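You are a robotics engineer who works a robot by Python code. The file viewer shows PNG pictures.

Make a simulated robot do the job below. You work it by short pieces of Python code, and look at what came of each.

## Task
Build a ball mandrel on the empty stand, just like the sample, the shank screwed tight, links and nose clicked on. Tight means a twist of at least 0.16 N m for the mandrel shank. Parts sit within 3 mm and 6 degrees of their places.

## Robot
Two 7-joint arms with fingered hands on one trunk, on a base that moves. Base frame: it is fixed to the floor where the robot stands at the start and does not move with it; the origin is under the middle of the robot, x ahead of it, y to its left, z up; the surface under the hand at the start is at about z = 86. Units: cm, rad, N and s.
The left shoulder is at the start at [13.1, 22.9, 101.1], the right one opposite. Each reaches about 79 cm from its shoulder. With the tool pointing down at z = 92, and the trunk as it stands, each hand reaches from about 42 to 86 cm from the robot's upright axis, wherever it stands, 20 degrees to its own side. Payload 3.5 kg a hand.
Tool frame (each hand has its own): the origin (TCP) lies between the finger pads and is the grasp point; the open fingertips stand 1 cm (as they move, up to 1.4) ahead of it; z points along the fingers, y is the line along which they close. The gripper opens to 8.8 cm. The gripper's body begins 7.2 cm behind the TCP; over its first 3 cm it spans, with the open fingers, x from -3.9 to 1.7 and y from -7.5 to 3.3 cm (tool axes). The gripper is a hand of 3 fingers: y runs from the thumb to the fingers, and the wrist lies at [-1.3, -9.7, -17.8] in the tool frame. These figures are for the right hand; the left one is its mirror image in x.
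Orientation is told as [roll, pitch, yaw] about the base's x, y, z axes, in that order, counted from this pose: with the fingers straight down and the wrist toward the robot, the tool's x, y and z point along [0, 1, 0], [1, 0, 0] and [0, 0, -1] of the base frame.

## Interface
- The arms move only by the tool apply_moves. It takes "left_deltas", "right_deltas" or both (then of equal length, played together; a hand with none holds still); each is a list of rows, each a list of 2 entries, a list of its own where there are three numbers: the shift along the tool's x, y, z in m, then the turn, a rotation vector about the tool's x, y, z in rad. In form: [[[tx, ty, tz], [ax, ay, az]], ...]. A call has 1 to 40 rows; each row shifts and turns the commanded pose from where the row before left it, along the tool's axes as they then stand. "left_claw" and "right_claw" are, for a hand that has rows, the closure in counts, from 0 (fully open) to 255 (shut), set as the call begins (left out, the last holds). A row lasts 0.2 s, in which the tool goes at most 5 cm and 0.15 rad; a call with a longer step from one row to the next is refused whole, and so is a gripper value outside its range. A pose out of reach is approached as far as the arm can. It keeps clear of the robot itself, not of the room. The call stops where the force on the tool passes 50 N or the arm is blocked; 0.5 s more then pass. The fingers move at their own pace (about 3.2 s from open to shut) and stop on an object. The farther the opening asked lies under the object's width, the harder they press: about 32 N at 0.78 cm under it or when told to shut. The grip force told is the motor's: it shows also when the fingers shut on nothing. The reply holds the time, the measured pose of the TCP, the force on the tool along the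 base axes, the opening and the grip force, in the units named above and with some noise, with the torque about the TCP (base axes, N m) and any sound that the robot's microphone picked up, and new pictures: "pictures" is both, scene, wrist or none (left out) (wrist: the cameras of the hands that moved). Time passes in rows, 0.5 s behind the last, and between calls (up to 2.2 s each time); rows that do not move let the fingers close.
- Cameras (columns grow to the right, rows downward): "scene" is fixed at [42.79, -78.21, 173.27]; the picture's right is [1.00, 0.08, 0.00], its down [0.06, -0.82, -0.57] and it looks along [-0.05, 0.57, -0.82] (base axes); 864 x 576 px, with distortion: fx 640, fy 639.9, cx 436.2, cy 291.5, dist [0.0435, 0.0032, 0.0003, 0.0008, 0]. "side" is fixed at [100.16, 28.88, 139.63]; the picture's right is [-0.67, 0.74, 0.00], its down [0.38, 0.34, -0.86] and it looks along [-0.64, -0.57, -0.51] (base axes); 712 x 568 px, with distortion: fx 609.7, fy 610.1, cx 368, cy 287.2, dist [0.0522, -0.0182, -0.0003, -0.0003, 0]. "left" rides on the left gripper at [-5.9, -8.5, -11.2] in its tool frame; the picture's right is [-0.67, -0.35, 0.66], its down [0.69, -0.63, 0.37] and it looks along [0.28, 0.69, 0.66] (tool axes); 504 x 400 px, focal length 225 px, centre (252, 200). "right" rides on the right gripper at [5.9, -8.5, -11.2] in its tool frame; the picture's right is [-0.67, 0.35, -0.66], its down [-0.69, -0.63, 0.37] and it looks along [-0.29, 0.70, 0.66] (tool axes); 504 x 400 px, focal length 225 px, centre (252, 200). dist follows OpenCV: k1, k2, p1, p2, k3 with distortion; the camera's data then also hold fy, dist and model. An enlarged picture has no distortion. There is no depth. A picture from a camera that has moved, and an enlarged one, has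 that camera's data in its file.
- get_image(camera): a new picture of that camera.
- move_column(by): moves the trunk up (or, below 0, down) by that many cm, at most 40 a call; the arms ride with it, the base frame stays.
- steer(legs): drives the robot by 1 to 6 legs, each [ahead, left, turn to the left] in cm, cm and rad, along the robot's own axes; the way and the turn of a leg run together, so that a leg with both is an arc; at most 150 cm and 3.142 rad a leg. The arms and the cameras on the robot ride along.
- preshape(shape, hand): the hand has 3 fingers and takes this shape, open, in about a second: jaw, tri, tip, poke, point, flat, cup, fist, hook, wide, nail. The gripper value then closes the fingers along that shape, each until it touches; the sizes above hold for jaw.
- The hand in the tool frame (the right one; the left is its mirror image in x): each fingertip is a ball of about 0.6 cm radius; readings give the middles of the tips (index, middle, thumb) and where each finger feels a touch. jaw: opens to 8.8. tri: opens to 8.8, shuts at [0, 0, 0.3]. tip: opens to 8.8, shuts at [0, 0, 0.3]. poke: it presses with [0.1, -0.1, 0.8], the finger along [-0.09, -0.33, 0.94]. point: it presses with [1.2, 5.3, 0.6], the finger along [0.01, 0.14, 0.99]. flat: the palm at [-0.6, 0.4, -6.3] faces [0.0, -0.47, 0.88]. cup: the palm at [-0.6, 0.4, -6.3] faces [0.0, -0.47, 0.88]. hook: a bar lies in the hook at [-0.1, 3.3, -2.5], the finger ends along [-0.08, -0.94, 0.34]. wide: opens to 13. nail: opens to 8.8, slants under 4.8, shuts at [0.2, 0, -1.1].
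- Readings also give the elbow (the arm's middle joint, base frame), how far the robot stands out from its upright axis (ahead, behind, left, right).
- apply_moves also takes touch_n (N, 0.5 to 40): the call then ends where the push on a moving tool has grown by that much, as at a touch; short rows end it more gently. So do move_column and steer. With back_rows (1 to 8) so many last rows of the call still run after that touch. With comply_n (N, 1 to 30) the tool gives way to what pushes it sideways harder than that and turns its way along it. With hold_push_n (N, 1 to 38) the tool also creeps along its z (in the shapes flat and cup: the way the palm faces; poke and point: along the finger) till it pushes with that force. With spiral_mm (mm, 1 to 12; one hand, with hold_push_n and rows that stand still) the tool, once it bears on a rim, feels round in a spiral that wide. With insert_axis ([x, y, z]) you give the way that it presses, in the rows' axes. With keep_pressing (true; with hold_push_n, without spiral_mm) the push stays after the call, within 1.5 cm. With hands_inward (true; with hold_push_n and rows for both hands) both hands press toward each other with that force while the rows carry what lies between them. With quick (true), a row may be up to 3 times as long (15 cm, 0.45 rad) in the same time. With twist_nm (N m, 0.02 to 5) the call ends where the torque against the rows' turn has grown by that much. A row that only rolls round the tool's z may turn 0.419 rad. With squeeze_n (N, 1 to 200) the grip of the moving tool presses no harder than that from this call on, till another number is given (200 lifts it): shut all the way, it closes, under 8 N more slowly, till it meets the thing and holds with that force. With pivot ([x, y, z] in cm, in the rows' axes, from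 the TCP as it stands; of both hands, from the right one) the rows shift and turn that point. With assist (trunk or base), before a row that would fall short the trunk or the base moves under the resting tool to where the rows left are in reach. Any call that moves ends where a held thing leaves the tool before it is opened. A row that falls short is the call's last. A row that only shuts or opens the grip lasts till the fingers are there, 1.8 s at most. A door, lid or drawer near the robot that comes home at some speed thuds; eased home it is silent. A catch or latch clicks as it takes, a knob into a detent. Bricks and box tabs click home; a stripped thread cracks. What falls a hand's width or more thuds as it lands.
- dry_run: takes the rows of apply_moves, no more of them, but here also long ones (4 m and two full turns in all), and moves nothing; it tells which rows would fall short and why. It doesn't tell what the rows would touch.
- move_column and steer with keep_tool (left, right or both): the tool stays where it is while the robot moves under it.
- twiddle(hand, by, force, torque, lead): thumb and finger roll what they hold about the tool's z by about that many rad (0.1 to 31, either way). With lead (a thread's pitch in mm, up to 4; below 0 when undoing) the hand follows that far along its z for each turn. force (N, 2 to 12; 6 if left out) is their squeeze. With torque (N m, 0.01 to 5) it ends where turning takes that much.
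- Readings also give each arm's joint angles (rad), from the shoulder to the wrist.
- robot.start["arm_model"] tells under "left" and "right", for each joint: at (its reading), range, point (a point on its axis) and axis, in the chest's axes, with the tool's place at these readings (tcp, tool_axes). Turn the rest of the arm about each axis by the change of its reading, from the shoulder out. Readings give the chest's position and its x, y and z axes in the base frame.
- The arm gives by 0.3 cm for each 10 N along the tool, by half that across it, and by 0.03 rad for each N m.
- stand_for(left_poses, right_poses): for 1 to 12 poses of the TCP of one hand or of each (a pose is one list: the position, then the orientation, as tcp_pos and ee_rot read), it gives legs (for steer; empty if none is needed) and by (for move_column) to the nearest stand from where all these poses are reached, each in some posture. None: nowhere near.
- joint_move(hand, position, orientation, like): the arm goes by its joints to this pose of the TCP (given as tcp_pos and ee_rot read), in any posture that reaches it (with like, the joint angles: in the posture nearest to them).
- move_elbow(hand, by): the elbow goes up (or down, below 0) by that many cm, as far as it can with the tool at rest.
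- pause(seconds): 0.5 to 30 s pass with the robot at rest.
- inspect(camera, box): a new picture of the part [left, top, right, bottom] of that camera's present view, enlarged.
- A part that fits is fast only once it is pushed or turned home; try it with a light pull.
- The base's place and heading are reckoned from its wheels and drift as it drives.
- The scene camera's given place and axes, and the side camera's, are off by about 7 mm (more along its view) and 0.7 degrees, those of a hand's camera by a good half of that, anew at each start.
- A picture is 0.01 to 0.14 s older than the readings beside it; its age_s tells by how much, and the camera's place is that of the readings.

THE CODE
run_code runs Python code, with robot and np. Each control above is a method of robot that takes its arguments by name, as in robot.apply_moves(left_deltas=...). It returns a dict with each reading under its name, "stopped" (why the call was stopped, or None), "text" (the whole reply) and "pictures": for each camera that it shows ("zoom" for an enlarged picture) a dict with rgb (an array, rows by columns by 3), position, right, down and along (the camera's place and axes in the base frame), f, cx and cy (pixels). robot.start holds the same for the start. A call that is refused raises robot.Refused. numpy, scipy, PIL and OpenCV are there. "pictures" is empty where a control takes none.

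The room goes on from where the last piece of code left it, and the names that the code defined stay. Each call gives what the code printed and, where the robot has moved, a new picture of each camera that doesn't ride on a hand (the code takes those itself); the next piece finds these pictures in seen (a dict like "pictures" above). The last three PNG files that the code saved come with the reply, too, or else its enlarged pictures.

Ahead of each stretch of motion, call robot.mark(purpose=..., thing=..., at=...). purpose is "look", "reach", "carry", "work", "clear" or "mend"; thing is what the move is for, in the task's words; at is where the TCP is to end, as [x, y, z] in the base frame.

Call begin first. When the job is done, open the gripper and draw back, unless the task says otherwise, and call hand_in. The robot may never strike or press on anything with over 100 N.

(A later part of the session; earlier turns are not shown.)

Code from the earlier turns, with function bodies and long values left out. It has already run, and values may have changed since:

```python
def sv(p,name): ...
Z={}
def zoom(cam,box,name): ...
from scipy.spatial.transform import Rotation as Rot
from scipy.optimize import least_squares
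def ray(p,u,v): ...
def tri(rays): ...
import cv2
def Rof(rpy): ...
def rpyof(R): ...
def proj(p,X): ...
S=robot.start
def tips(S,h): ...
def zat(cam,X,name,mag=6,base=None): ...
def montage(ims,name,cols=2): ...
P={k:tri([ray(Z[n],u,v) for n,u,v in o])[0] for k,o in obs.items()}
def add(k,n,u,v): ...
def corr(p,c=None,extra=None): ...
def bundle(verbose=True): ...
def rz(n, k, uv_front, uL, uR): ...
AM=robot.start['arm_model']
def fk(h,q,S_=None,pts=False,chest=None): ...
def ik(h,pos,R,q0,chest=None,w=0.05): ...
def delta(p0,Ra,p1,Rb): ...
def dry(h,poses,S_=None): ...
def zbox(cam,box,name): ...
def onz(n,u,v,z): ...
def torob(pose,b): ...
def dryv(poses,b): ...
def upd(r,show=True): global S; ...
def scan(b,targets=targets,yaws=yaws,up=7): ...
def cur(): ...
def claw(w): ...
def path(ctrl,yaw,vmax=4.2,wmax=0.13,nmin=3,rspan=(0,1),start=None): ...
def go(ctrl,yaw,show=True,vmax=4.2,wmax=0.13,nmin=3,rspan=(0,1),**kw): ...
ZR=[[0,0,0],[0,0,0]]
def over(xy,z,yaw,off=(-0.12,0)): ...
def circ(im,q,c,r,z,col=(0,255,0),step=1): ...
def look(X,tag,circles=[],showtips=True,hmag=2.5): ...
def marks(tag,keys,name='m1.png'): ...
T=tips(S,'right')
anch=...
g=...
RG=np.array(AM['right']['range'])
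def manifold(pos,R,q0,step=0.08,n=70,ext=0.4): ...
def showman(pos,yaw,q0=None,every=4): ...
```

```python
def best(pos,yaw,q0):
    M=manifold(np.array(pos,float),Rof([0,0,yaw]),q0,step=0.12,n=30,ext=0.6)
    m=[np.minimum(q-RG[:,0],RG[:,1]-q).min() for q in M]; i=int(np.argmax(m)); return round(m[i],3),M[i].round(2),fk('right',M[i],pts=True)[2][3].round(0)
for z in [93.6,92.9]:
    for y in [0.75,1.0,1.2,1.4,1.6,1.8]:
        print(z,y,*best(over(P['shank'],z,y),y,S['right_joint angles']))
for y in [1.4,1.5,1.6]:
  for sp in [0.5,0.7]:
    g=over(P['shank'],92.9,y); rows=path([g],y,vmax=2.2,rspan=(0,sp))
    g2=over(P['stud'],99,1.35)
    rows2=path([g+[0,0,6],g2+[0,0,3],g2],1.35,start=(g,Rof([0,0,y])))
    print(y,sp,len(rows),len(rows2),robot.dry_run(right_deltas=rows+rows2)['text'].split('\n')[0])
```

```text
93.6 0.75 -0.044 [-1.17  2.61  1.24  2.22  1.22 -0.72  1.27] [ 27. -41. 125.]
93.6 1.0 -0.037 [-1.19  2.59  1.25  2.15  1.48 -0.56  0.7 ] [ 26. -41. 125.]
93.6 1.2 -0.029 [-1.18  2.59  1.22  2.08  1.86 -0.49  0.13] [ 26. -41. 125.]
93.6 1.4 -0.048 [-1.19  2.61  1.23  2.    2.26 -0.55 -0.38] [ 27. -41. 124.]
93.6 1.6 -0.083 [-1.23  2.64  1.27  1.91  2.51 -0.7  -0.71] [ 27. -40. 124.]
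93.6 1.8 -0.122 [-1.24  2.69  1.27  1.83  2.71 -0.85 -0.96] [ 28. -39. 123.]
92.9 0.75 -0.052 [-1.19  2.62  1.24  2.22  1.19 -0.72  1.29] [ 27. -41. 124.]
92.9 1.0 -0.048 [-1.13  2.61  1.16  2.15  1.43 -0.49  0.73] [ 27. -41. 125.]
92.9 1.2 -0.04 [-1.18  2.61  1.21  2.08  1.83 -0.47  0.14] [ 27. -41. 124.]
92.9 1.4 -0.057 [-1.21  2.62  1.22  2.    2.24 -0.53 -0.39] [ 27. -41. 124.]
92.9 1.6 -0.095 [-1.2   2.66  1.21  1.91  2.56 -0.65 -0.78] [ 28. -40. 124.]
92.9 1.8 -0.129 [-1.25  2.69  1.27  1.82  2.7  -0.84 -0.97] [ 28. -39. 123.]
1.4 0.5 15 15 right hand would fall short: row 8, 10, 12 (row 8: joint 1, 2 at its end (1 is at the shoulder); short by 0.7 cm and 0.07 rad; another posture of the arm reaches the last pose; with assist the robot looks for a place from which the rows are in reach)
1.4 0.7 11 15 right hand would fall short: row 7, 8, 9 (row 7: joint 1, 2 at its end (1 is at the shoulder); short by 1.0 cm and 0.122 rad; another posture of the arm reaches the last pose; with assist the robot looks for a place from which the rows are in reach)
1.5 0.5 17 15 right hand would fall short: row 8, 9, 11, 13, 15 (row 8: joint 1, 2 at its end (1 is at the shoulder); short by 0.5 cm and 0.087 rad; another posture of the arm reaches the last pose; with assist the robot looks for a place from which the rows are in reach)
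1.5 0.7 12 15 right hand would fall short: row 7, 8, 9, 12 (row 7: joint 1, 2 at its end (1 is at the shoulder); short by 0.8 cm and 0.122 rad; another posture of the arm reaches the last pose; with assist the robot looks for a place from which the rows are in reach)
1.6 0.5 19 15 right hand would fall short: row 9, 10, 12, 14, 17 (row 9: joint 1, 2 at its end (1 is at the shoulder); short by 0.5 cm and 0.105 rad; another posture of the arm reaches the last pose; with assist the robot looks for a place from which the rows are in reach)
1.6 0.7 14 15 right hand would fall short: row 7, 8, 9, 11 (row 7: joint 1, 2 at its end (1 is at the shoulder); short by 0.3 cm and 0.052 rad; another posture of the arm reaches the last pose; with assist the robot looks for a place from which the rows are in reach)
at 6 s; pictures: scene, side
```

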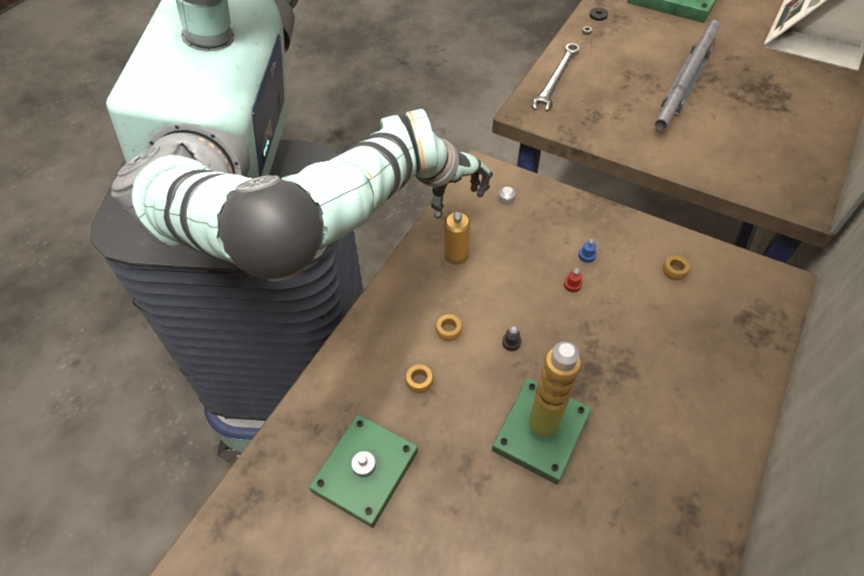

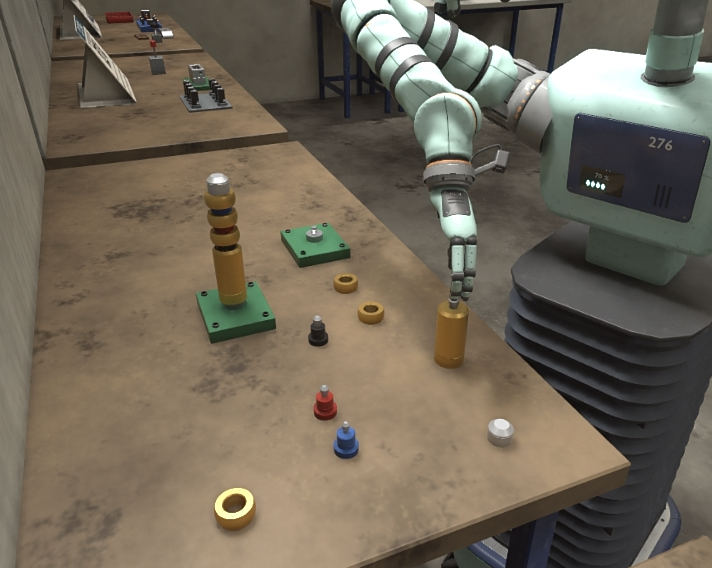

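```python
m_=AM['right']; AX=np.array(m_['axis']);AX/=np.linalg.norm(AX,axis=1)[:,None]; PT=np.array(m_['point']);AT=np.array(m_['at']);TC=np.array(m_['tcp']);TA=np.array(m_['tool_axes']).T
KK=[np.array([[0,-a[2],a[1]],[a[2],0,-a[0]],[-a[1],a[0],0]]) for a in AX];K2=[k@k for k in KK];I3=np.eye(3)
def fkc(q):
    R=I3;t=np.zeros(3);ps=[];ax=[]
    for i in range(7):
        ps.append(R@PT[i]+t);ax.append(R@AX[i]);d=q[i]-AT[i]
        Ri=I3+np.sin(d)*KK[i]+(1-np.cos(d))*K2[i]; t=R@(PT[i]-Ri@PT[i])+t;R=R@Ri
    p=R@TC+t;ps=np.array(ps);ax=np.array(ax)
    return p,R@TA,np.vstack([np.cross(ax,p-ps).T,30*ax.T]),ps
def chest(b,by):
    f=min(by,23)/13; pitch=np.radians(20.8-11.8*f); c=np.array([8.05-6.14*f,-.27,98.94+14.57*f+max(by-23,0)])
    Rz=Rot.from_euler('z',b[2]).as_matrix(); return Rz@c+[b[0],b[1],0],Rz@Rot.from_euler('y',pitch).as_matrix()
def ikm(pos,R,q0,ch,it=40):
    c,C=ch; pt=C.T@(np.array(pos)-c);Rt=C.T@R;q=np.array(q0,float)
    for k in range(it):
        p,Rr,J,ps=fkc(q); E=Rt@Rr.T; e=np.r_[pt-p,30*cv2.Rodrigues(E)[0].ravel()]
        Jp=J.T@np.linalg.inv(J@J.T+1e-2*np.eye(6))
        a=np.exp(-6*(q-RG[:,0]));b_=np.exp(-6*(RG[:,1]-q)); gr=(a-b_)/(a.sum()+b_.sum())
        dq=Jp@e+(0.25 if k<it-3 else 0)*(gr-Jp@(J@gr)); q+=dq*min(1,0.35/(np.abs(dq).max()+1e-9))
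    p,Rr,J,ps=fkc(q); er=np.linalg.norm(pt-p)
    mm=np.minimum(q-RG[:,0],RG[:,1]-q)
    return (mm.min() if er<0.1 else -1),q,c+C@ps[3]
qA=np.array([-0.6,2.0,1.3,2.0,2.0,-1.2,1.0]); qB=np.array([2.0,0.8,-1.3,2.0,1.6,-0.9,1.0])
tg=[('shank',92.9),('black',88),('ring1',87.2),('red',88),('ring2',87.2),('blue',88),('ring3',87.2),('nose',87.2),('stud',97),('stud',111)]
ys=np.arange(-1.5,1.6,0.5)
def table(b,by,q0,tg=tg):
    ch=chest(b,by)
    for k,z in tg:
        o=[ikm([P[k][0],P[k][1],z],Rof([0,0,y]),q0,ch) for y in ys]; i=int(np.argmax([x[0] for x in o]))
        print('  %6s %5.1f'%(k,z),np.array([x[0] for x in o]).round(2),o[i][1].round(1),o[i][2].round(0))
print(ys)
for nm,q0 in [('A',qA),('B',qB)]:
    print(nm); table((0,0,0),13,q0)
for by in [0,6.4,20,23]: print(by); table((0,0,0),by,qA,tg[:1])
```

```text
[-1.5 -1.  -0.5  0.   0.5  1.   1.5]
A
   shank  92.9 [-0.68 -0.55 -0.4  -0.25 -0.12 -0.07 -0.1 ] [-1.   2.6  1.1  2.1  1.4 -0.4  0.7] [ 26. -40. 127.]
   black  88.0 [-0.34 -0.22 -0.1  -0.01  0.03 -0.1  -0.25] [-1.1  2.5  0.7  1.8  1.3 -0.2  0.9] [ 24. -43. 126.]
   ring1  87.2 [-0.3  -0.03  0.07  0.1   0.23  0.27 -0.07] [-0.8  2.   0.4  2.1  2.6 -0.4 -1.1] [ 12. -51. 124.]
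     red  88.0 [-0.96 -0.68 -0.51 -0.39 -0.34 -0.38 -0.58] [-1.3  2.9  1.1  1.3  1.8 -0.5  0.6] [ 32. -34. 120.]
   ring2  87.2 [-0.37 -0.17 -0.05  0.08  0.16  0.14 -0.06] [-0.9  2.4  0.6  2.3  0.5 -0.4  1.7] [ 21. -46. 127.]
    blue  88.0 [-1.   -1.04 -0.75 -0.6  -0.54 -0.6  -1.  ] [-1.4  3.1  1.3  1.1  1.8 -0.6  0.6] [ 33. -29. 116.]
   ring3  87.2 [-1 -1 -1 -1 -1 -1 -1] [-1.4  3.6  1.3  0.2  2.1 -1.9  2.5] [ 33. -15. 112.]
    nose  87.2 [-1.32 -1.08 -0.91 -0.75 -0.63 -0.58 -0.63] [-1.4  3.1  1.4  1.5  1.6 -0.6  0.6] [ 34. -28. 117.]
    stud  97.0 [0.07 0.07 0.1  0.24 0.43 0.33 0.03] [-0.4  1.   0.9  2.1  2.2 -1.8  0.1] [ -3. -51. 102.]
    stud 111.0 [-0.08  0.23  0.26  0.39  0.3  -0.03 -0.37] [-0.5  1.3  1.3  2.1  2.3 -2.   0.9] [ -1. -54. 110.]
B
   shank  92.9 [ 0.01  0.1  -0.01  0.12  0.11  0.22  0.4 ] [ 1.4  1.2 -1.3  2.1  2.  -0.9 -0.1] [ 29. -45. 115.]
   black  88.0 [-0.03  0.09  0.42  0.4   0.51  0.71  0.68] [ 1.   1.4 -1.   1.8  2.  -0.9 -0.2] [ 22. -50. 111.]
   ring1  87.2 [-0.46 -0.06 -0.04  0.01  0.15  0.33  0.28] [ 1.2  1.9 -1.6  2.2  2.3 -0.5 -0.8] [ 11. -53. 122.]
     red  88.0 [0.12 0.32 0.8  0.88 0.94 1.12 0.89] [ 1.1  0.8 -0.7  1.4  1.7 -1.3 -0. ] [ 32. -38. 103.]
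   ring2  87.2 [-0.21 -0.3   0.06  0.04  0.13  0.3   0.5 ] [ 0.9  1.5 -1.   2.   2.3 -1.  -0.7] [ 19. -52. 112.]
    blue  88.0 [-1.    0.41  0.83  1.05  1.12  1.03  0.7 ] [ 1.4  0.7 -1.2  1.4  1.4 -1.1  0.8] [ 35. -34. 108.]
   ring3  87.2 [-1 -1 -1 -1 -1 -1 -1] [ 1.7  0.1 -1.4  0.3  1.5 -2.   2.6] [ 37. -15. 112.]
    nose  87.2 [-0.13  0.15  0.26  0.78  0.73  0.81  0.96] [ 1.3  0.6 -1.1  1.5  1.8 -1.1 -0.1] [ 36. -30. 105.]
    stud  97.0 [ 0.06 -0.01  0.04  0.07  0.13  0.2  -0.02] [ 2.   2.4 -2.1  1.9  2.7 -1.4 -0.9] [ -2. -52. 119.]
    stud 111.0 [ 0.21  0.13  0.08  0.04  0.1  -0.03 -0.37] [ 1.3  2.2 -0.9  2.3  2.4 -2.3  2.7] [  2. -50. 128.]
0
   shank  92.9 [-0.54 -0.38 -0.2  -0.02  0.12  0.21  0.2 ] [-0.6  2.3  1.4  2.3  2.1 -0.9  0.6] [ 26. -45. 114.]
6.4
   shank  92.9 [-0.6  -0.46 -0.29 -0.12  0.04  0.11  0.08] [-0.8  2.5  1.2  2.3  1.8 -0.6  0.6] [ 26. -43. 121.]
20
   shank  92.9 [-0.77 -0.66 -0.54 -0.42 -0.32 -0.29 -0.31] [-1.3  2.9  1.   1.9  1.  -0.2  1. ] [ 27. -36. 131.]
23
   shank  92.9 [-0.83 -0.73 -0.61 -0.5  -0.41 -0.39 -0.4 ] [-1.4  3.   0.9  1.8  0.8 -0.2  1.1] [ 26. -35. 132.]
at 6 s; pictures: none, as the robot has not moved
```

```python
r=upd(robot.move_column(by=-6.6,touch_n=6))
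print(S['chest position'],S['chest axes'], over(P['shank'],93,.75))
look(P['shank']+[0,0,-3],'t2',[(P['shank'],2.15,94.65),(P['shank'],1.75,95.1),(P['shank'],.45,96.53),(P['shank'],2.15,86.1)])
```

```text
clock: 10.7
right_tcp_pos: [40.53, -8.97, 93.01]
right_ee_rot: [-0.001, 0.001, 0.753]
right_contact_force: [-0.1, 0.5, -0.4]
right_ft_torque: [0.03, 0.02, 0.02]
right_grip_width: 6.53
right_finger_force: 0.1
right_shape: jaw
right_fingertips: [[0.51, 3.75, 0.34], [-0.84, 3.84, 0.3], [0.02, -3.88, 0.35]]
right_joint angles: [-0.579, 2.557, 0.988, 2.342, 1.513, -0.632, 1.21]
right_elbow: [25.0, -39.63, 125.06]
[4.68, -0.17, 106.74] [[0.9697, 0.0002, -0.2441], [0.0, 1.0, 0.0009], [0.2441, -0.0009, 0.9697]] [40.494 -9.093 93.   ]
at 11 s; pictures: scene, side, v1.png, v2.png
```

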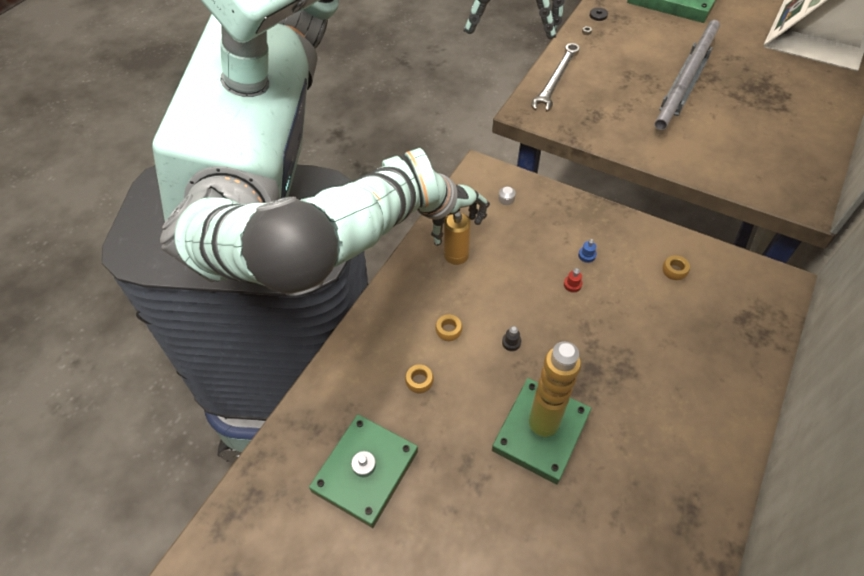

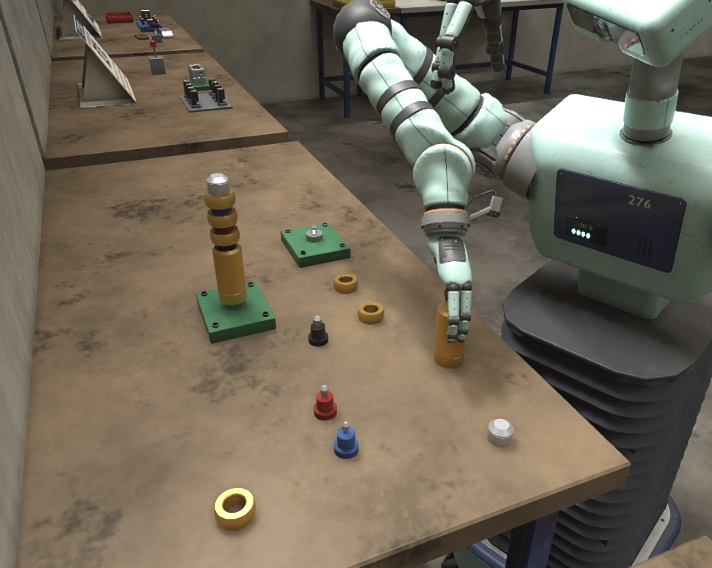

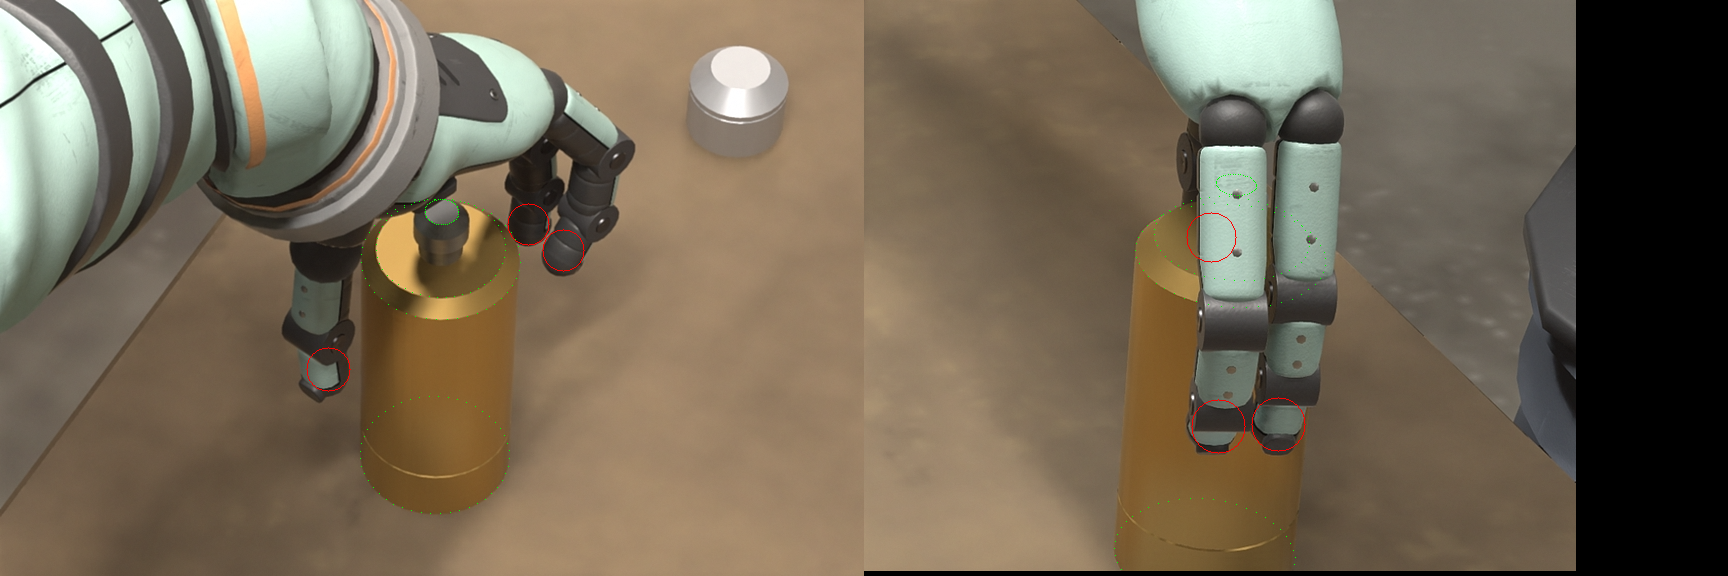

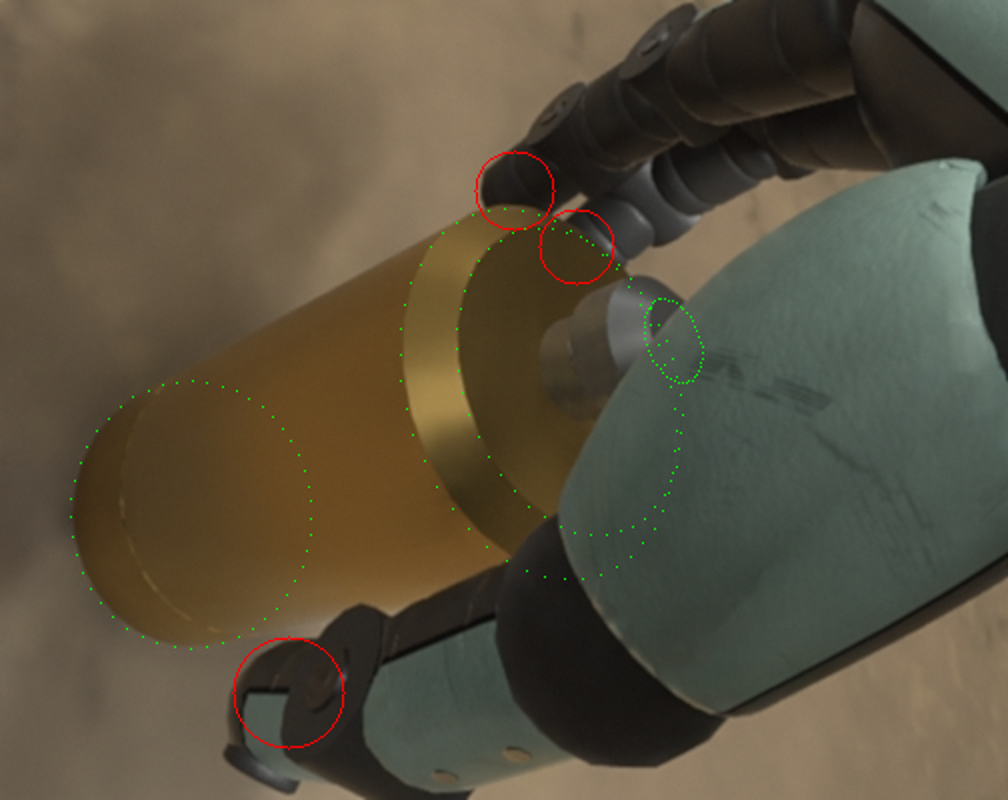

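```python
upd(robot.apply_moves(right_deltas=[ZR],right_claw=255))
look(P['shank']+[0,0,-5],'t3',[(P['shank'],2.15,94.65),(P['shank'],1.75,95.1),(P['shank'],.45,96.53),(P['shank'],2.15,86.1)])
```

```text
clock: 12.8
right_tcp_pos: [40.61, -9.01, 93.01]
right_ee_rot: [-0.001, 0.002, 0.753]
right_contact_force: [0.4, 1.5, 0.6]
right_mean force: [-0.19, 0.55, -0.03]
right_ft_torque: [-0.09, 0.08, 0.08]
right_grip_width: 3.02
right_finger_force: 28.9
right_shape: jaw
right_fingertips: [[-0.16, 2.31, 0.32], [-1.14, 2.27, 0.34], [0.01, -2.52, 0.38]]
right_touch: [[-0.04, 2.06, 0.26], [-1.1, 1.81, 0.28], [-0.03, -2.19, 0.3]]
right_joint angles: [-0.581, 2.56, 0.988, 2.339, 1.515, -0.63, 1.208]
right_elbow: [25.4, -39.79, 125.07]
right joints allow a turn about the tool's z of: [0.349, 0.0]
at 13 s; pictures: scene, side, v1.png, v2.png
```

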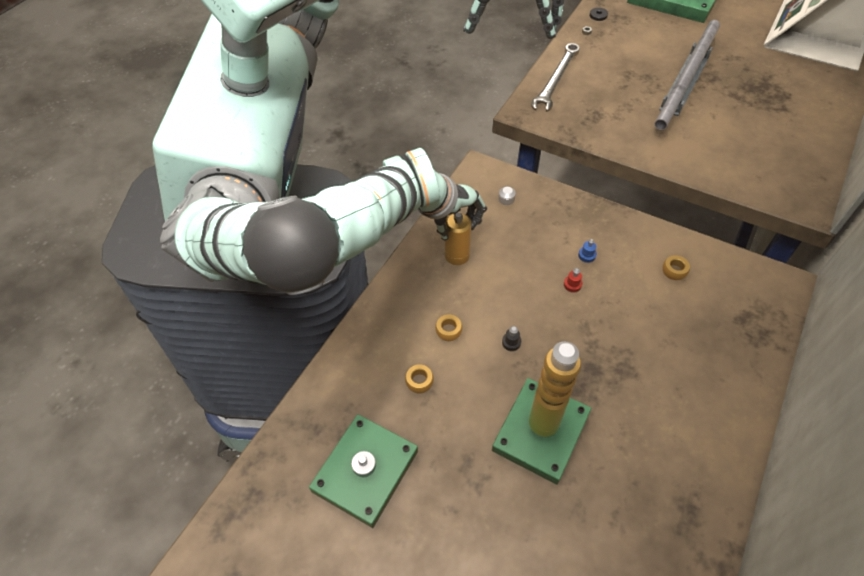

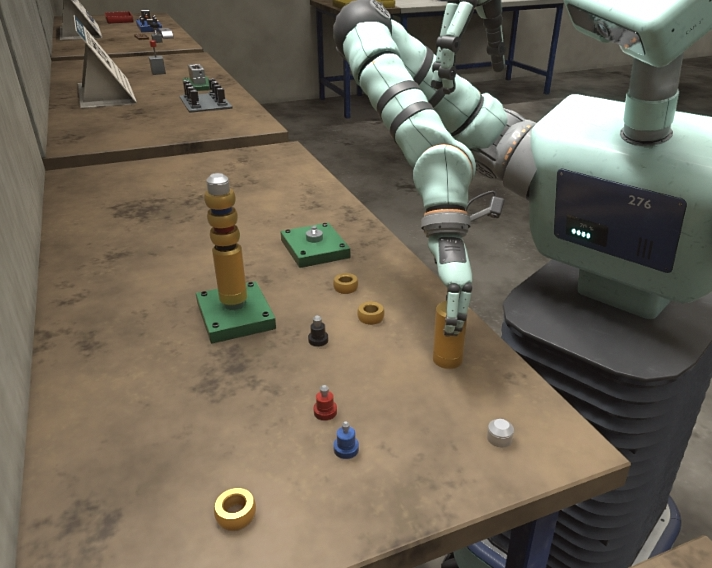

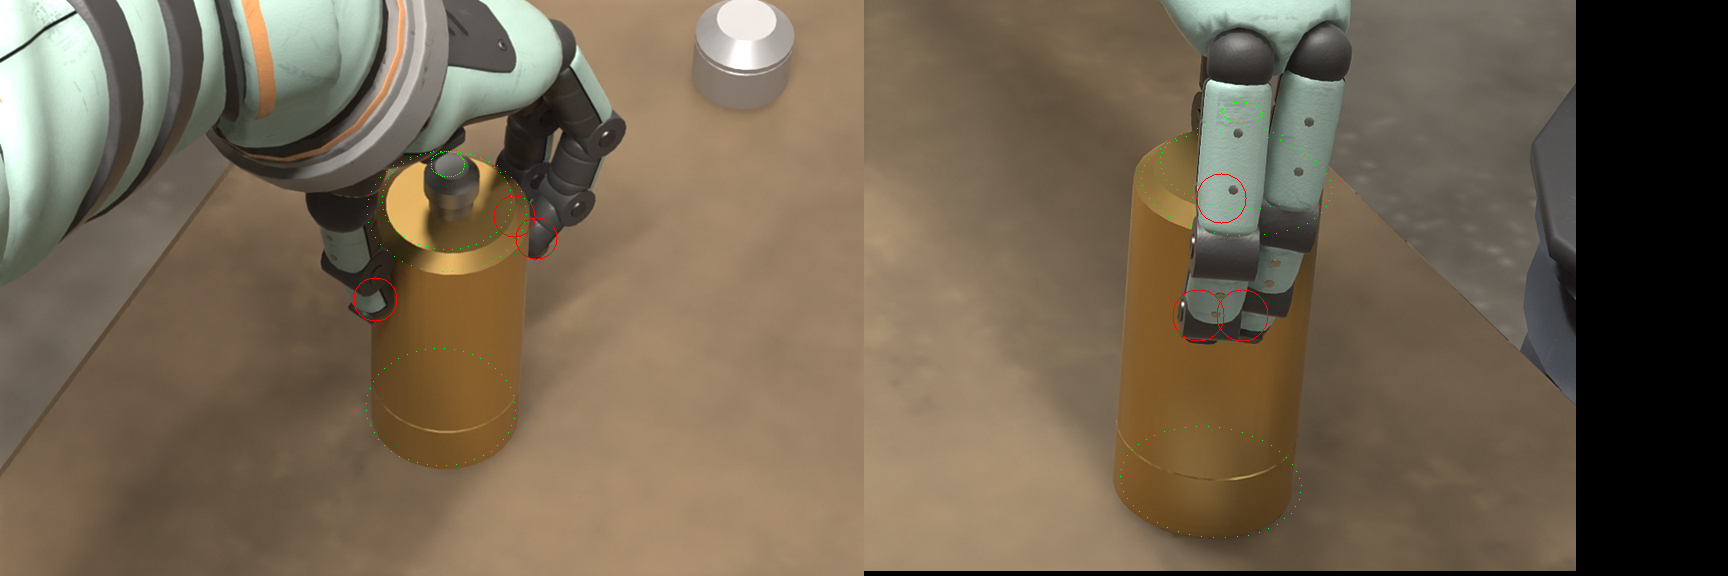

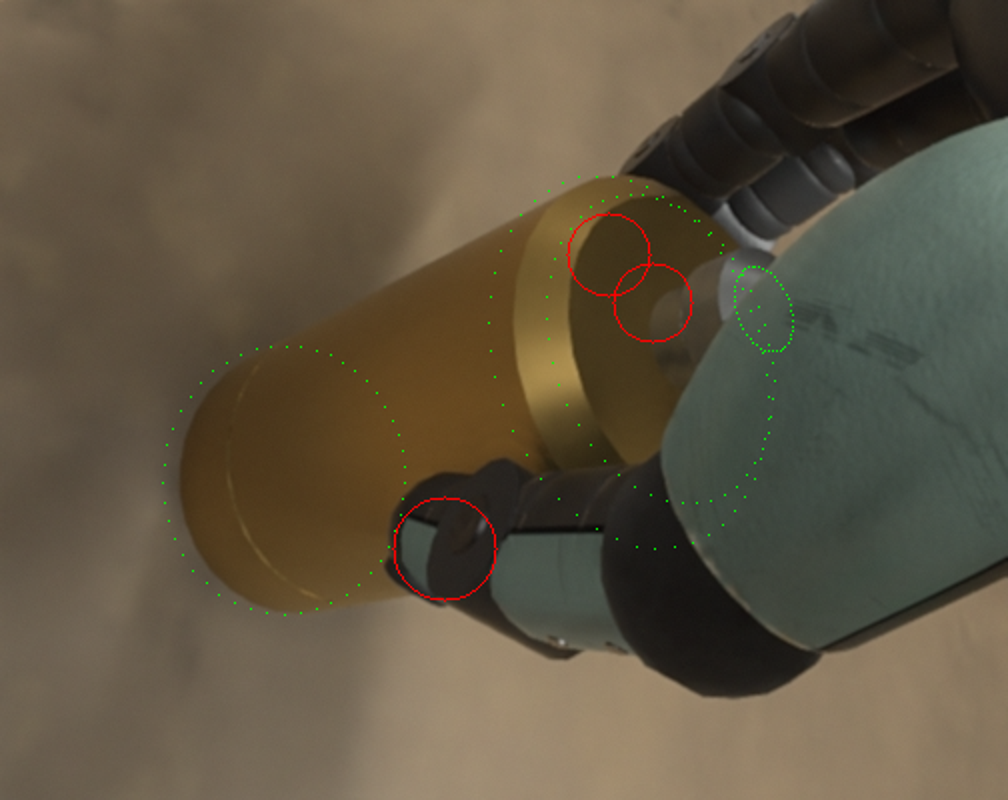

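```python
def first(t): return t.split('\n')[0][:170]
for y0 in [0.75,1.0,1.2,1.4]:
    p0,_=cur(); g2=over(P['stud'],98.6,y0,(-.35,0))
    rows=path([p0+[0,0,5],g2+[0,0,3],g2],y0)
    n=len(rows)
    rows+= [[[0,0,.013],[0,0,0]]]+[[[0,0,0],[0,0,.2]]]*16
    print(y0,n+1,first(robot.dry_run(right_deltas=rows)['text']))
for by in [6.4,13,18]:
    print(by); table((0,0,0),by,qA,[('stud',97),('stud',101),('stud',106),('stud',111)])
```

```text
0.75 16 right hand would fall short: row 28, 29, 30, 31, 32 (row 28: joint 1, 7 at its end (1 is at the shoulder); short by 0.2 cm and 0.105 rad; another posture of the arm reach
1.0 16 right hand would fall short: row 29, 30, 31, 32 (row 29: joint 1, 7 at its end (1 is at the shoulder); short by 0.1 cm and 0.052 rad; another posture of the arm reaches t
1.2 16 right hand would fall short: row 12, 13, 14, 15, 16, 30, 31, 32 (row 12: joint 5 at its end (1 is at the shoulder); short by 1.5 cm and 0.017 rad; another posture of the 
1.4 16 right hand would fall short: row 11, 12, 13, 14, 15, 16, 17, 31, 32 (row 11: joint 5 at its end (1 is at the shoulder); short by 2.8 cm and 0.035 rad; another posture of 
6.4
    stud  97.0 [ 0.02  0.05  0.09  0.23  0.4   0.09 -0.2 ] [-0.5  1.1  1.3  2.1  2.5 -1.9  0.2] [ -2. -52.  99.]
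    stud 101.0 [-0.02  0.11  0.15  0.29  0.3  -0.02 -0.32] [-0.5  1.2  1.4  2.   2.6 -1.9  0.3] [ -1. -53. 102.]
    stud 106.0 [-0.17  0.22  0.26  0.39  0.18 -0.14 -0.48] [-0.5  1.3  1.6  2.1  2.4 -2.   0.9] [ -0. -53. 104.]
    stud 111.0 [-0.43  0.17  0.39  0.3   0.06 -0.27 -0.65] [-0.7  1.5  1.8  2.1  2.5 -2.3  1.6] [  1. -53. 110.]
13
    stud  97.0 [0.07 0.07 0.1  0.24 0.43 0.33 0.03] [-0.4  1.   0.9  2.1  2.2 -1.8  0.1] [ -3. -51. 102.]
    stud 101.0 [ 0.05  0.09  0.12  0.25  0.44  0.22 -0.08] [-0.4  1.1  1.   2.1  2.3 -1.8  0.2] [ -3. -52. 104.]
    stud 106.0 [ 0.    0.14  0.17  0.3   0.43  0.1  -0.23] [-0.4  1.2  1.1  2.   2.4 -1.9  0.3] [ -2. -53. 108.]
    stud 111.0 [-0.08  0.23  0.26  0.39  0.3  -0.03 -0.37] [-0.5  1.3  1.3  2.1  2.3 -2.   0.9] [ -1. -54. 110.]
18
    stud  97.0 [0.09 0.15 0.17 0.3  0.49 0.5  0.2 ] [-0.3  1.1  0.6  1.8  2.4 -1.9 -0.4] [ -1. -52. 107.]
    stud 101.0 [0.1  0.14 0.16 0.29 0.48 0.4  0.09] [-0.4  1.   0.8  2.   2.1 -1.7  0.1] [ -4. -51. 107.]
    stud 106.0 [ 0.09  0.15  0.17  0.3   0.49  0.27 -0.05] [-0.4  1.2  0.9  2.   2.2 -1.8  0.2] [ -3. -52. 110.]
    stud 111.0 [ 0.04  0.2   0.22  0.34  0.49  0.15 -0.19] [-0.4  1.3  1.   2.   2.4 -1.9  0.3] [ -2. -53. 113.]
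at 13 s; pictures: scene, side
```

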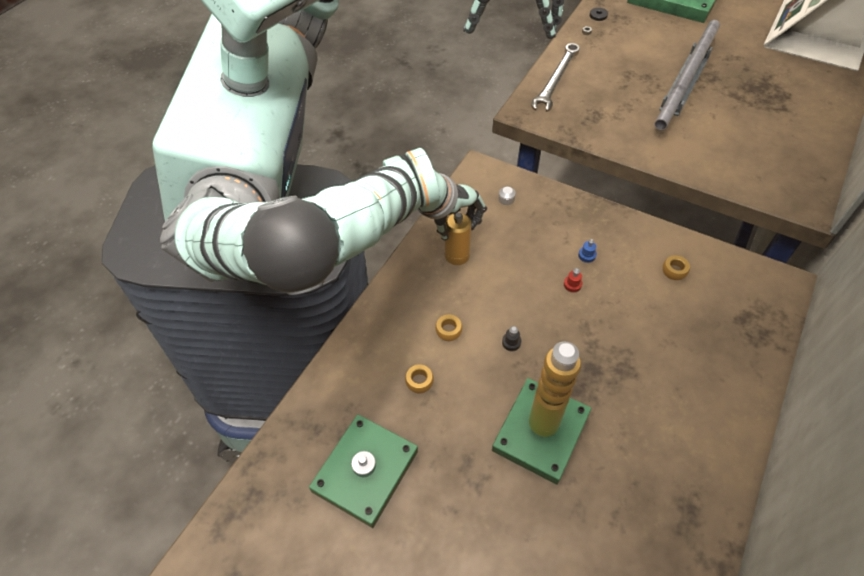

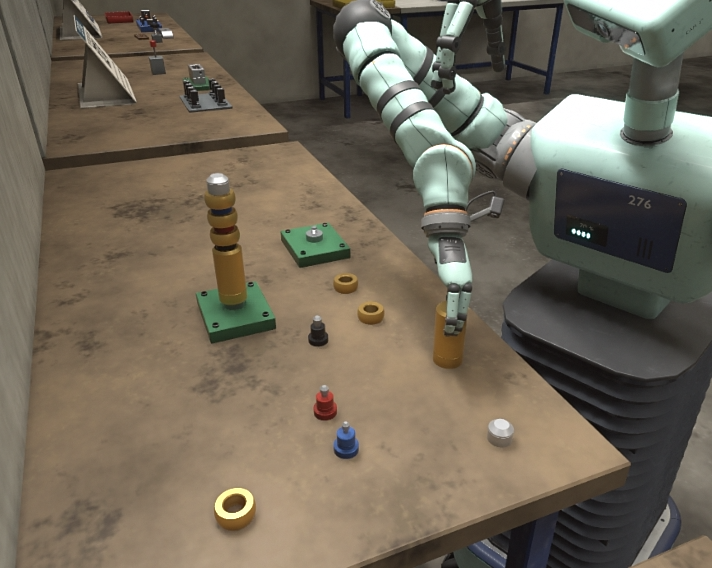

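```python
from scipy.ndimage import map_coordinates, gaussian_filter
PROF={'shank':[(2.15,0),(2.15,8.58),(1.75,9.0),None,(.75,9.6),(.75,10.12),(.45,10.45)],
 'black':[(1.5,0),(1.5,.9),None,(1.1,.9),(1.1,2.72),None,(.66,3.5),(.66,4.03),(.35,4.33)],
 'red':[(1.5,0),(1.5,.9),None,(1.1,.9),(1.1,2.72),None,(.56,3.5),(.56,4.03),(.25,4.33)],
 'blue':[(1.5,0),(1.5,.9),None,(1.1,.9),(1.1,2.72),None,(.46,3.5),(.46,4.03),(.18,4.33)],
 'ring':[(1.96,0),(2.11,.44),(2.15,.88),(2.11,1.32),(1.96,1.75),None,(1.27,1.75)],
 'nose':[(1.5,0),(1.5,1.7),(.9,2.3)],
 'boss':[(1.6,-1.25),(1.6,-0.05),None,(.6,0),(.6,.9),(.53,1.17)]}
def axisR(x): return Rot.from_rotvec([x[3],x[4],0]).as_matrix()
def samples(kind,x,q):
    """model edge points (object frame) and their tangents that face the camera"""
    R=axisR(x); cam=R.T@(q['position']-x[:3]); a0=np.arctan2(cam[1],cam[0]); D=np.hypot(cam[0],cam[1]); pr=PROF[kind]; out=[]
    solid=[p for p in pr if p]
    def hidden(p):
        if kind=='ring': return False
        t=np.linspace(.06,14,140); d=(cam-p)/np.linalg.norm(cam-p); Q=p+t[:,None]*d; rr=np.hypot(Q[:,0],Q[:,1])
        for a,b in zip(pr[:-1],pr[1:]):
            if a and b:
                m=(Q[:,2]>a[1])&(Q[:,2]<b[1])
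                if (rr[m]<np.interp(Q[m,2],[a[1],b[1]],[a[0],b[0]])-.004).any(): return True
        return False
    for i,e in enumerate(pr):
        if not e: continue
        r,z=e
        if not(kind=='ring' and 0<z<1.7):
          for a in np.linspace(0,2*np.pi,int(12+20*r),endpoint=False):
            p=np.array([r*np.cos(a),r*np.sin(a),z])
            if kind=='ring' and z==0 and np.cos(a-a0)<.75: continue
            if not hidden(p): out.append((p,np.array([-np.sin(a),np.cos(a),0])))
        if kind!='ring' and i+1<len(pr) and pr[i+1] and pr[i+1][0]==r:
            for sg in(1,-1):
                a=a0+sg*np.arccos(min(r/D,1))
                for zz in np.arange(z+.1,pr[i+1][1],.2):
                    p=np.array([r*np.cos(a),r*np.sin(a),zz])
                    if not hidden(p): out.append((p,np.array([0,0,1.])))
    if kind=='ring':
        c=np.array([0,0,.875]); d=cam-c; L=np.linalg.norm(d); d/=L; e1=np.cross(d,[0,0,1]);e1/=np.linalg.norm(e1);e2=np.cross(d,e1); r=2.15
        for a in np.linspace(0,2*np.pi,70,endpoint=False):
            p=c+d*r*r/L+r*np.sqrt(1-r*r/L/L)*(np.cos(a)*e1+np.sin(a)*e2)
            if 0<p[2]<1.75: out.append((p,-np.sin(a)*e1+np.cos(a)*e2))
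    return np.array([o[0] for o in out]),np.array([o[1] for o in out])
def fit(kind,x0,names,win=(.3,.15,.08,.05),tilt=0.1,zr=None,draw='f.png',zsig=1.0):
    x=np.array(list(x0)+[0,0][:5-len(x0)],float); xi=x.copy(); Q={n:corr(Z[n]) for n in names}
    IM={n:gaussian_filter(np.sqrt(Z[n]['rgb'].astype(float))*16,(0.8,0.8,0)) for n in names}
    for w in win:
        M=[]
        for n in names:
            q=Q[n]; p,t=samples(kind,x,q)
            if zr: m=(p[:,2]>=zr[0])&(p[:,2]<=zr[1]); p,t=p[m],t[m]
            R=axisR(x); uv=proj(q,p@R.T+x[:3]); tv=proj(q,(p+.01*t)@R.T+x[:3])-uv; nv=np.c_[-tv[:,1],tv[:,0]];nv/=np.linalg.norm(nv,axis=1)[:,None]
            sc=q['f']/((x[:3]-q['position'])@q['along']); s=np.arange(-max(w*sc,2.5),max(w*sc,2.5)+.01,.25); H,W=IM[n].shape[:2]
            ok=(uv[:,0]>4)&(uv[:,0]<W-5)&(uv[:,1]>4)&(uv[:,1]<H-5)
            U=uv[:,None,:]+s[None,:,None]*nv[:,None,:]
            def smp(U): return np.stack([map_coordinates(IM[n][...,c],[U[...,1],U[...,0]],order=1,mode='nearest') for c in range(3)],-1)
            G=np.linalg.norm(smp(U+nv[:,None,:])-smp(U-nv[:,None,:]),axis=-1); j=(G*np.exp(-.5*(s/s.max()/1.0)**2)).argmax(1); g=G[np.arange(len(j)),j]
            ok&=(g>6)&(j>0)&(j<len(s)-1)
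            M.append((n,p[ok],U[np.arange(len(j)),j][ok],nv[ok],sc))
        def res(x):
            R=axisR(x); return np.concatenate([((proj(Q[n],p@R.T+x[:3])-u)*nv).sum(1)/sc for n,p,u,nv,sc in M])/(w/4)
        def res2(x):
            r=res(x); return np.r_[np.sign(r)*np.sqrt(np.log1p(r*r)),(x[3:]-xi[3:])/tilt,(x[2]-xi[2])/zsig]
        x=least_squares(res2,x).x
    r=res(x)*w/4
    if draw:
        ims=[]
        for n in names:
            q=Q[n]; p,_=samples(kind,x,q); uv=proj(q,p@axisR(x).T+x[:3]); c=(uv.min(0)+uv.max(0))/2; h=max(np.ptp(uv,axis=0).max()*.75,90); k=280/h
            im=cv2.warpAffine(Z[n]['rgb'],np.array([[k,0,280-k*c[0]],[0,k,280-k*c[1]]]),(560,560),flags=cv2.INTER_CUBIC)
            im=(255*(im/255.)**.7).astype(np.uint8)
            for u,v in (uv-c)*k+280: cv2.circle(im,(int(round(u)),int(round(v))),1,(0,255,0),-1)
            ims.append(im)
        montage(ims,draw,3)
    print(kind,'pos',x[:3].round(3),'tilt deg',np.degrees(x[3:]).round(2),'n',len(r),'med',np.median(np.abs(r)).round(4))
    return x
def shots(X,tag,hmag=2.5,cams=('scene','side','right')):
    for cam in cams: zat(cam,X,tag+'_'+cam,mag=6 if cam!='right' else hmag)
    return [tag+'_'+c for c in cams]
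def intool(x):
    p,R=cur(); return R.T@(x[:3]-p),R.T@axisR(x)[:,2]
robot.mark(purpose='carry',thing='mandrel shank',at=[30.0,-48.0,97.5])
upd(robot.move_column(by=6.6))
p,R=cur(); b=p+R@[-.35,0,6.9]
nm=shots(b+[0,0,4],'t4',2.2); x=fit('shank',b,nm); print(intool(x))
```

```text
clock: 14.2
right_tcp_pos: [40.72, -9.18, 99.45]
right_ee_rot: [-0.004, -0.001, 0.752]
right_contact_force: [0.2, -1.1, -9.0]
right_ft_torque: [0.01, -0.01, -0.02]
right_grip_width: 2.63
right_finger_force: 31.6
right_shape: jaw
right_fingertips: [[0.47, 2.19, 0.34], [-0.92, 2.32, 0.42], [-0.34, -2.57, 0.2]]
right_touch: [[0.52, 1.9, 0.2], [-0.82, 1.97, 0.44], [-0.28, -2.25, 0.22]]
right_joint angles: [-0.934, 2.553, 1.218, 2.234, 1.543, -0.735, 1.103]
right_elbow: [24.25, -41.21, 128.72]
shank pos [40.666 -9.251 92.54 ] tilt deg [0.86 0.76] n 553 med 0.0149
(array([ 0.013, -0.095,  6.91 ]), array([-0.024,  0.   , -1.   ]))
at 14 s; pictures: scene, side, f.png
```

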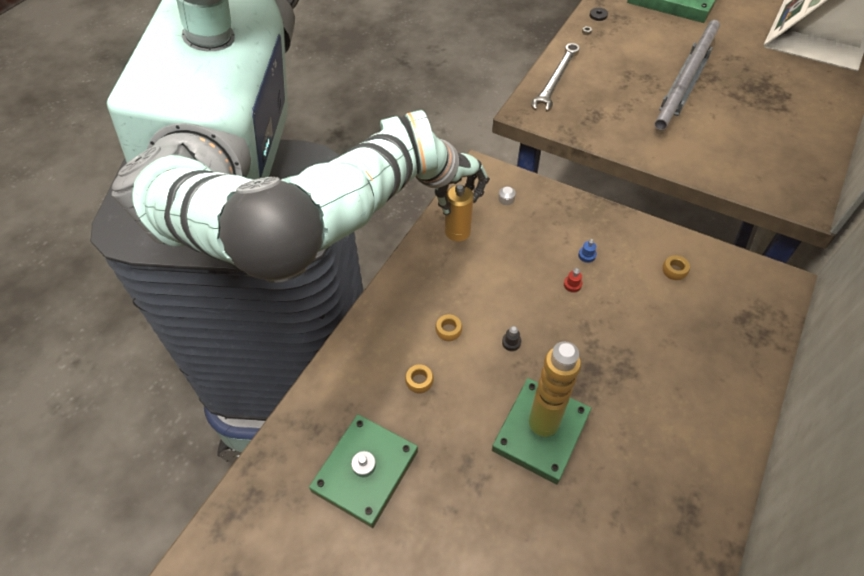

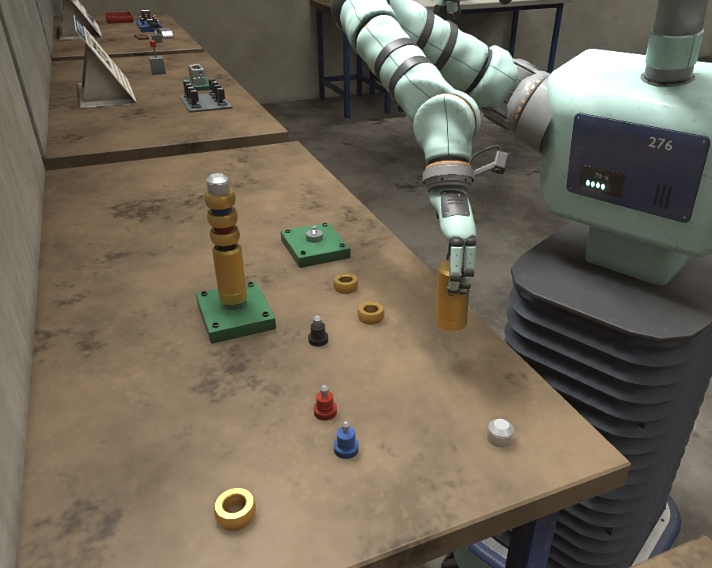

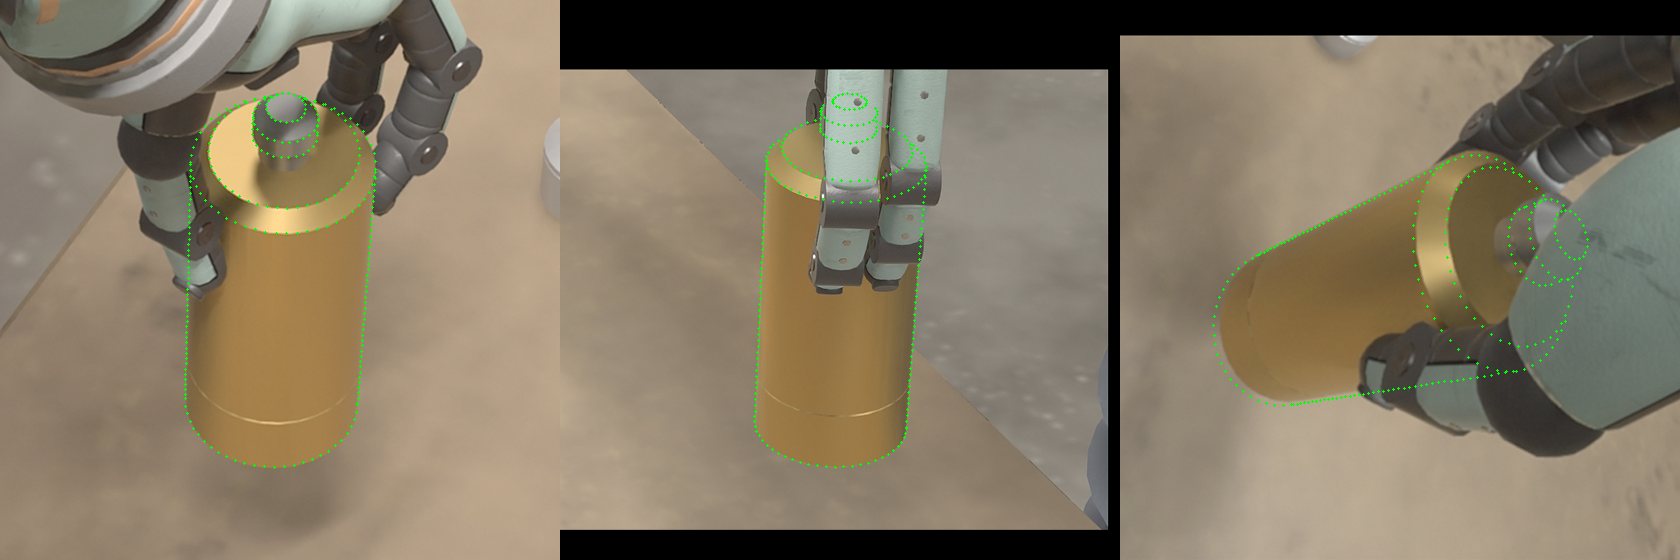

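```python
xs=fit('boss',[P['stud'][0],P['stud'][1],P['stud'][2]-1.17],['s_stand','c_stand'],tilt=1e-4,draw=None); ST=xs[:3].copy()
def place_pose(bt,ax,target,yaw,level=1.0):
    R=Rof([0,0,yaw]); a=R@ax; v=np.cross(a,[0,0,1]); R=Rot.from_rotvec(v*level).as_matrix()@R
    return np.array(target,float)-R@bt,R
bt,ax=intool(x)
g,Rg=place_pose(bt,ax,[ST[0],ST[1],91.6],1.25)
p0,_=cur()
go([(p0+g)/2+[0,0,2],g+[0,0,2],g],Rg,vmax=3.6)
p,R=cur(); b=p+R@bt
nm=shots(b+[0,0,3],'t5',2.0); x=fit('shank',b,nm); print(intool(x), ST)
xb=fit('boss',ST,nm[1:],tilt=1e-4,draw='f2.png',zr=(-2,0))
```

```text
boss pos [ 30.027 -48.163  89.592] tilt deg [-0. -0.] n 254 med 0.0166
clock: 18.6
right_tcp_pos: [29.6, -47.73, 98.68]
right_ee_rot: [-0.022, -0.001, 1.248]
right_contact_force: [0.4, 0.2, -10.3]
right_ft_torque: [-0.01, 0.02, -0.03]
right_grip_width: 2.66
right_finger_force: 32.1
right_shape: jaw
right_fingertips: [[0.47, 2.19, 0.34], [-0.92, 2.32, 0.42], [0.04, -2.42, 0.36]]
right_touch: [[0.34, 1.92, 0.23], [-0.93, 1.98, 0.4], [-0.04, -2.2, 0.28]]
right_joint angles: [-0.74, 1.438, 0.934, 1.843, 2.744, -1.719, -0.763]
right_elbow: [-1.7, -53.68, 114.56]
right joints allow a turn about the tool's z of: [2.793, -0.175]
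shank pos [ 29.65  -47.845  91.789] tilt deg [0.2  0.33] n 559 med 0.0185
(array([ 0.067, -0.101,  6.891]), array([-0.029, -0.   , -1.   ])) [ 30.027 -48.163  89.592]
boss pos [ 30.023 -48.202  89.584] tilt deg [ 0. -0.] n 129 med 0.0107
at 19 s; pictures: scene, side, f.png, f2.png
```

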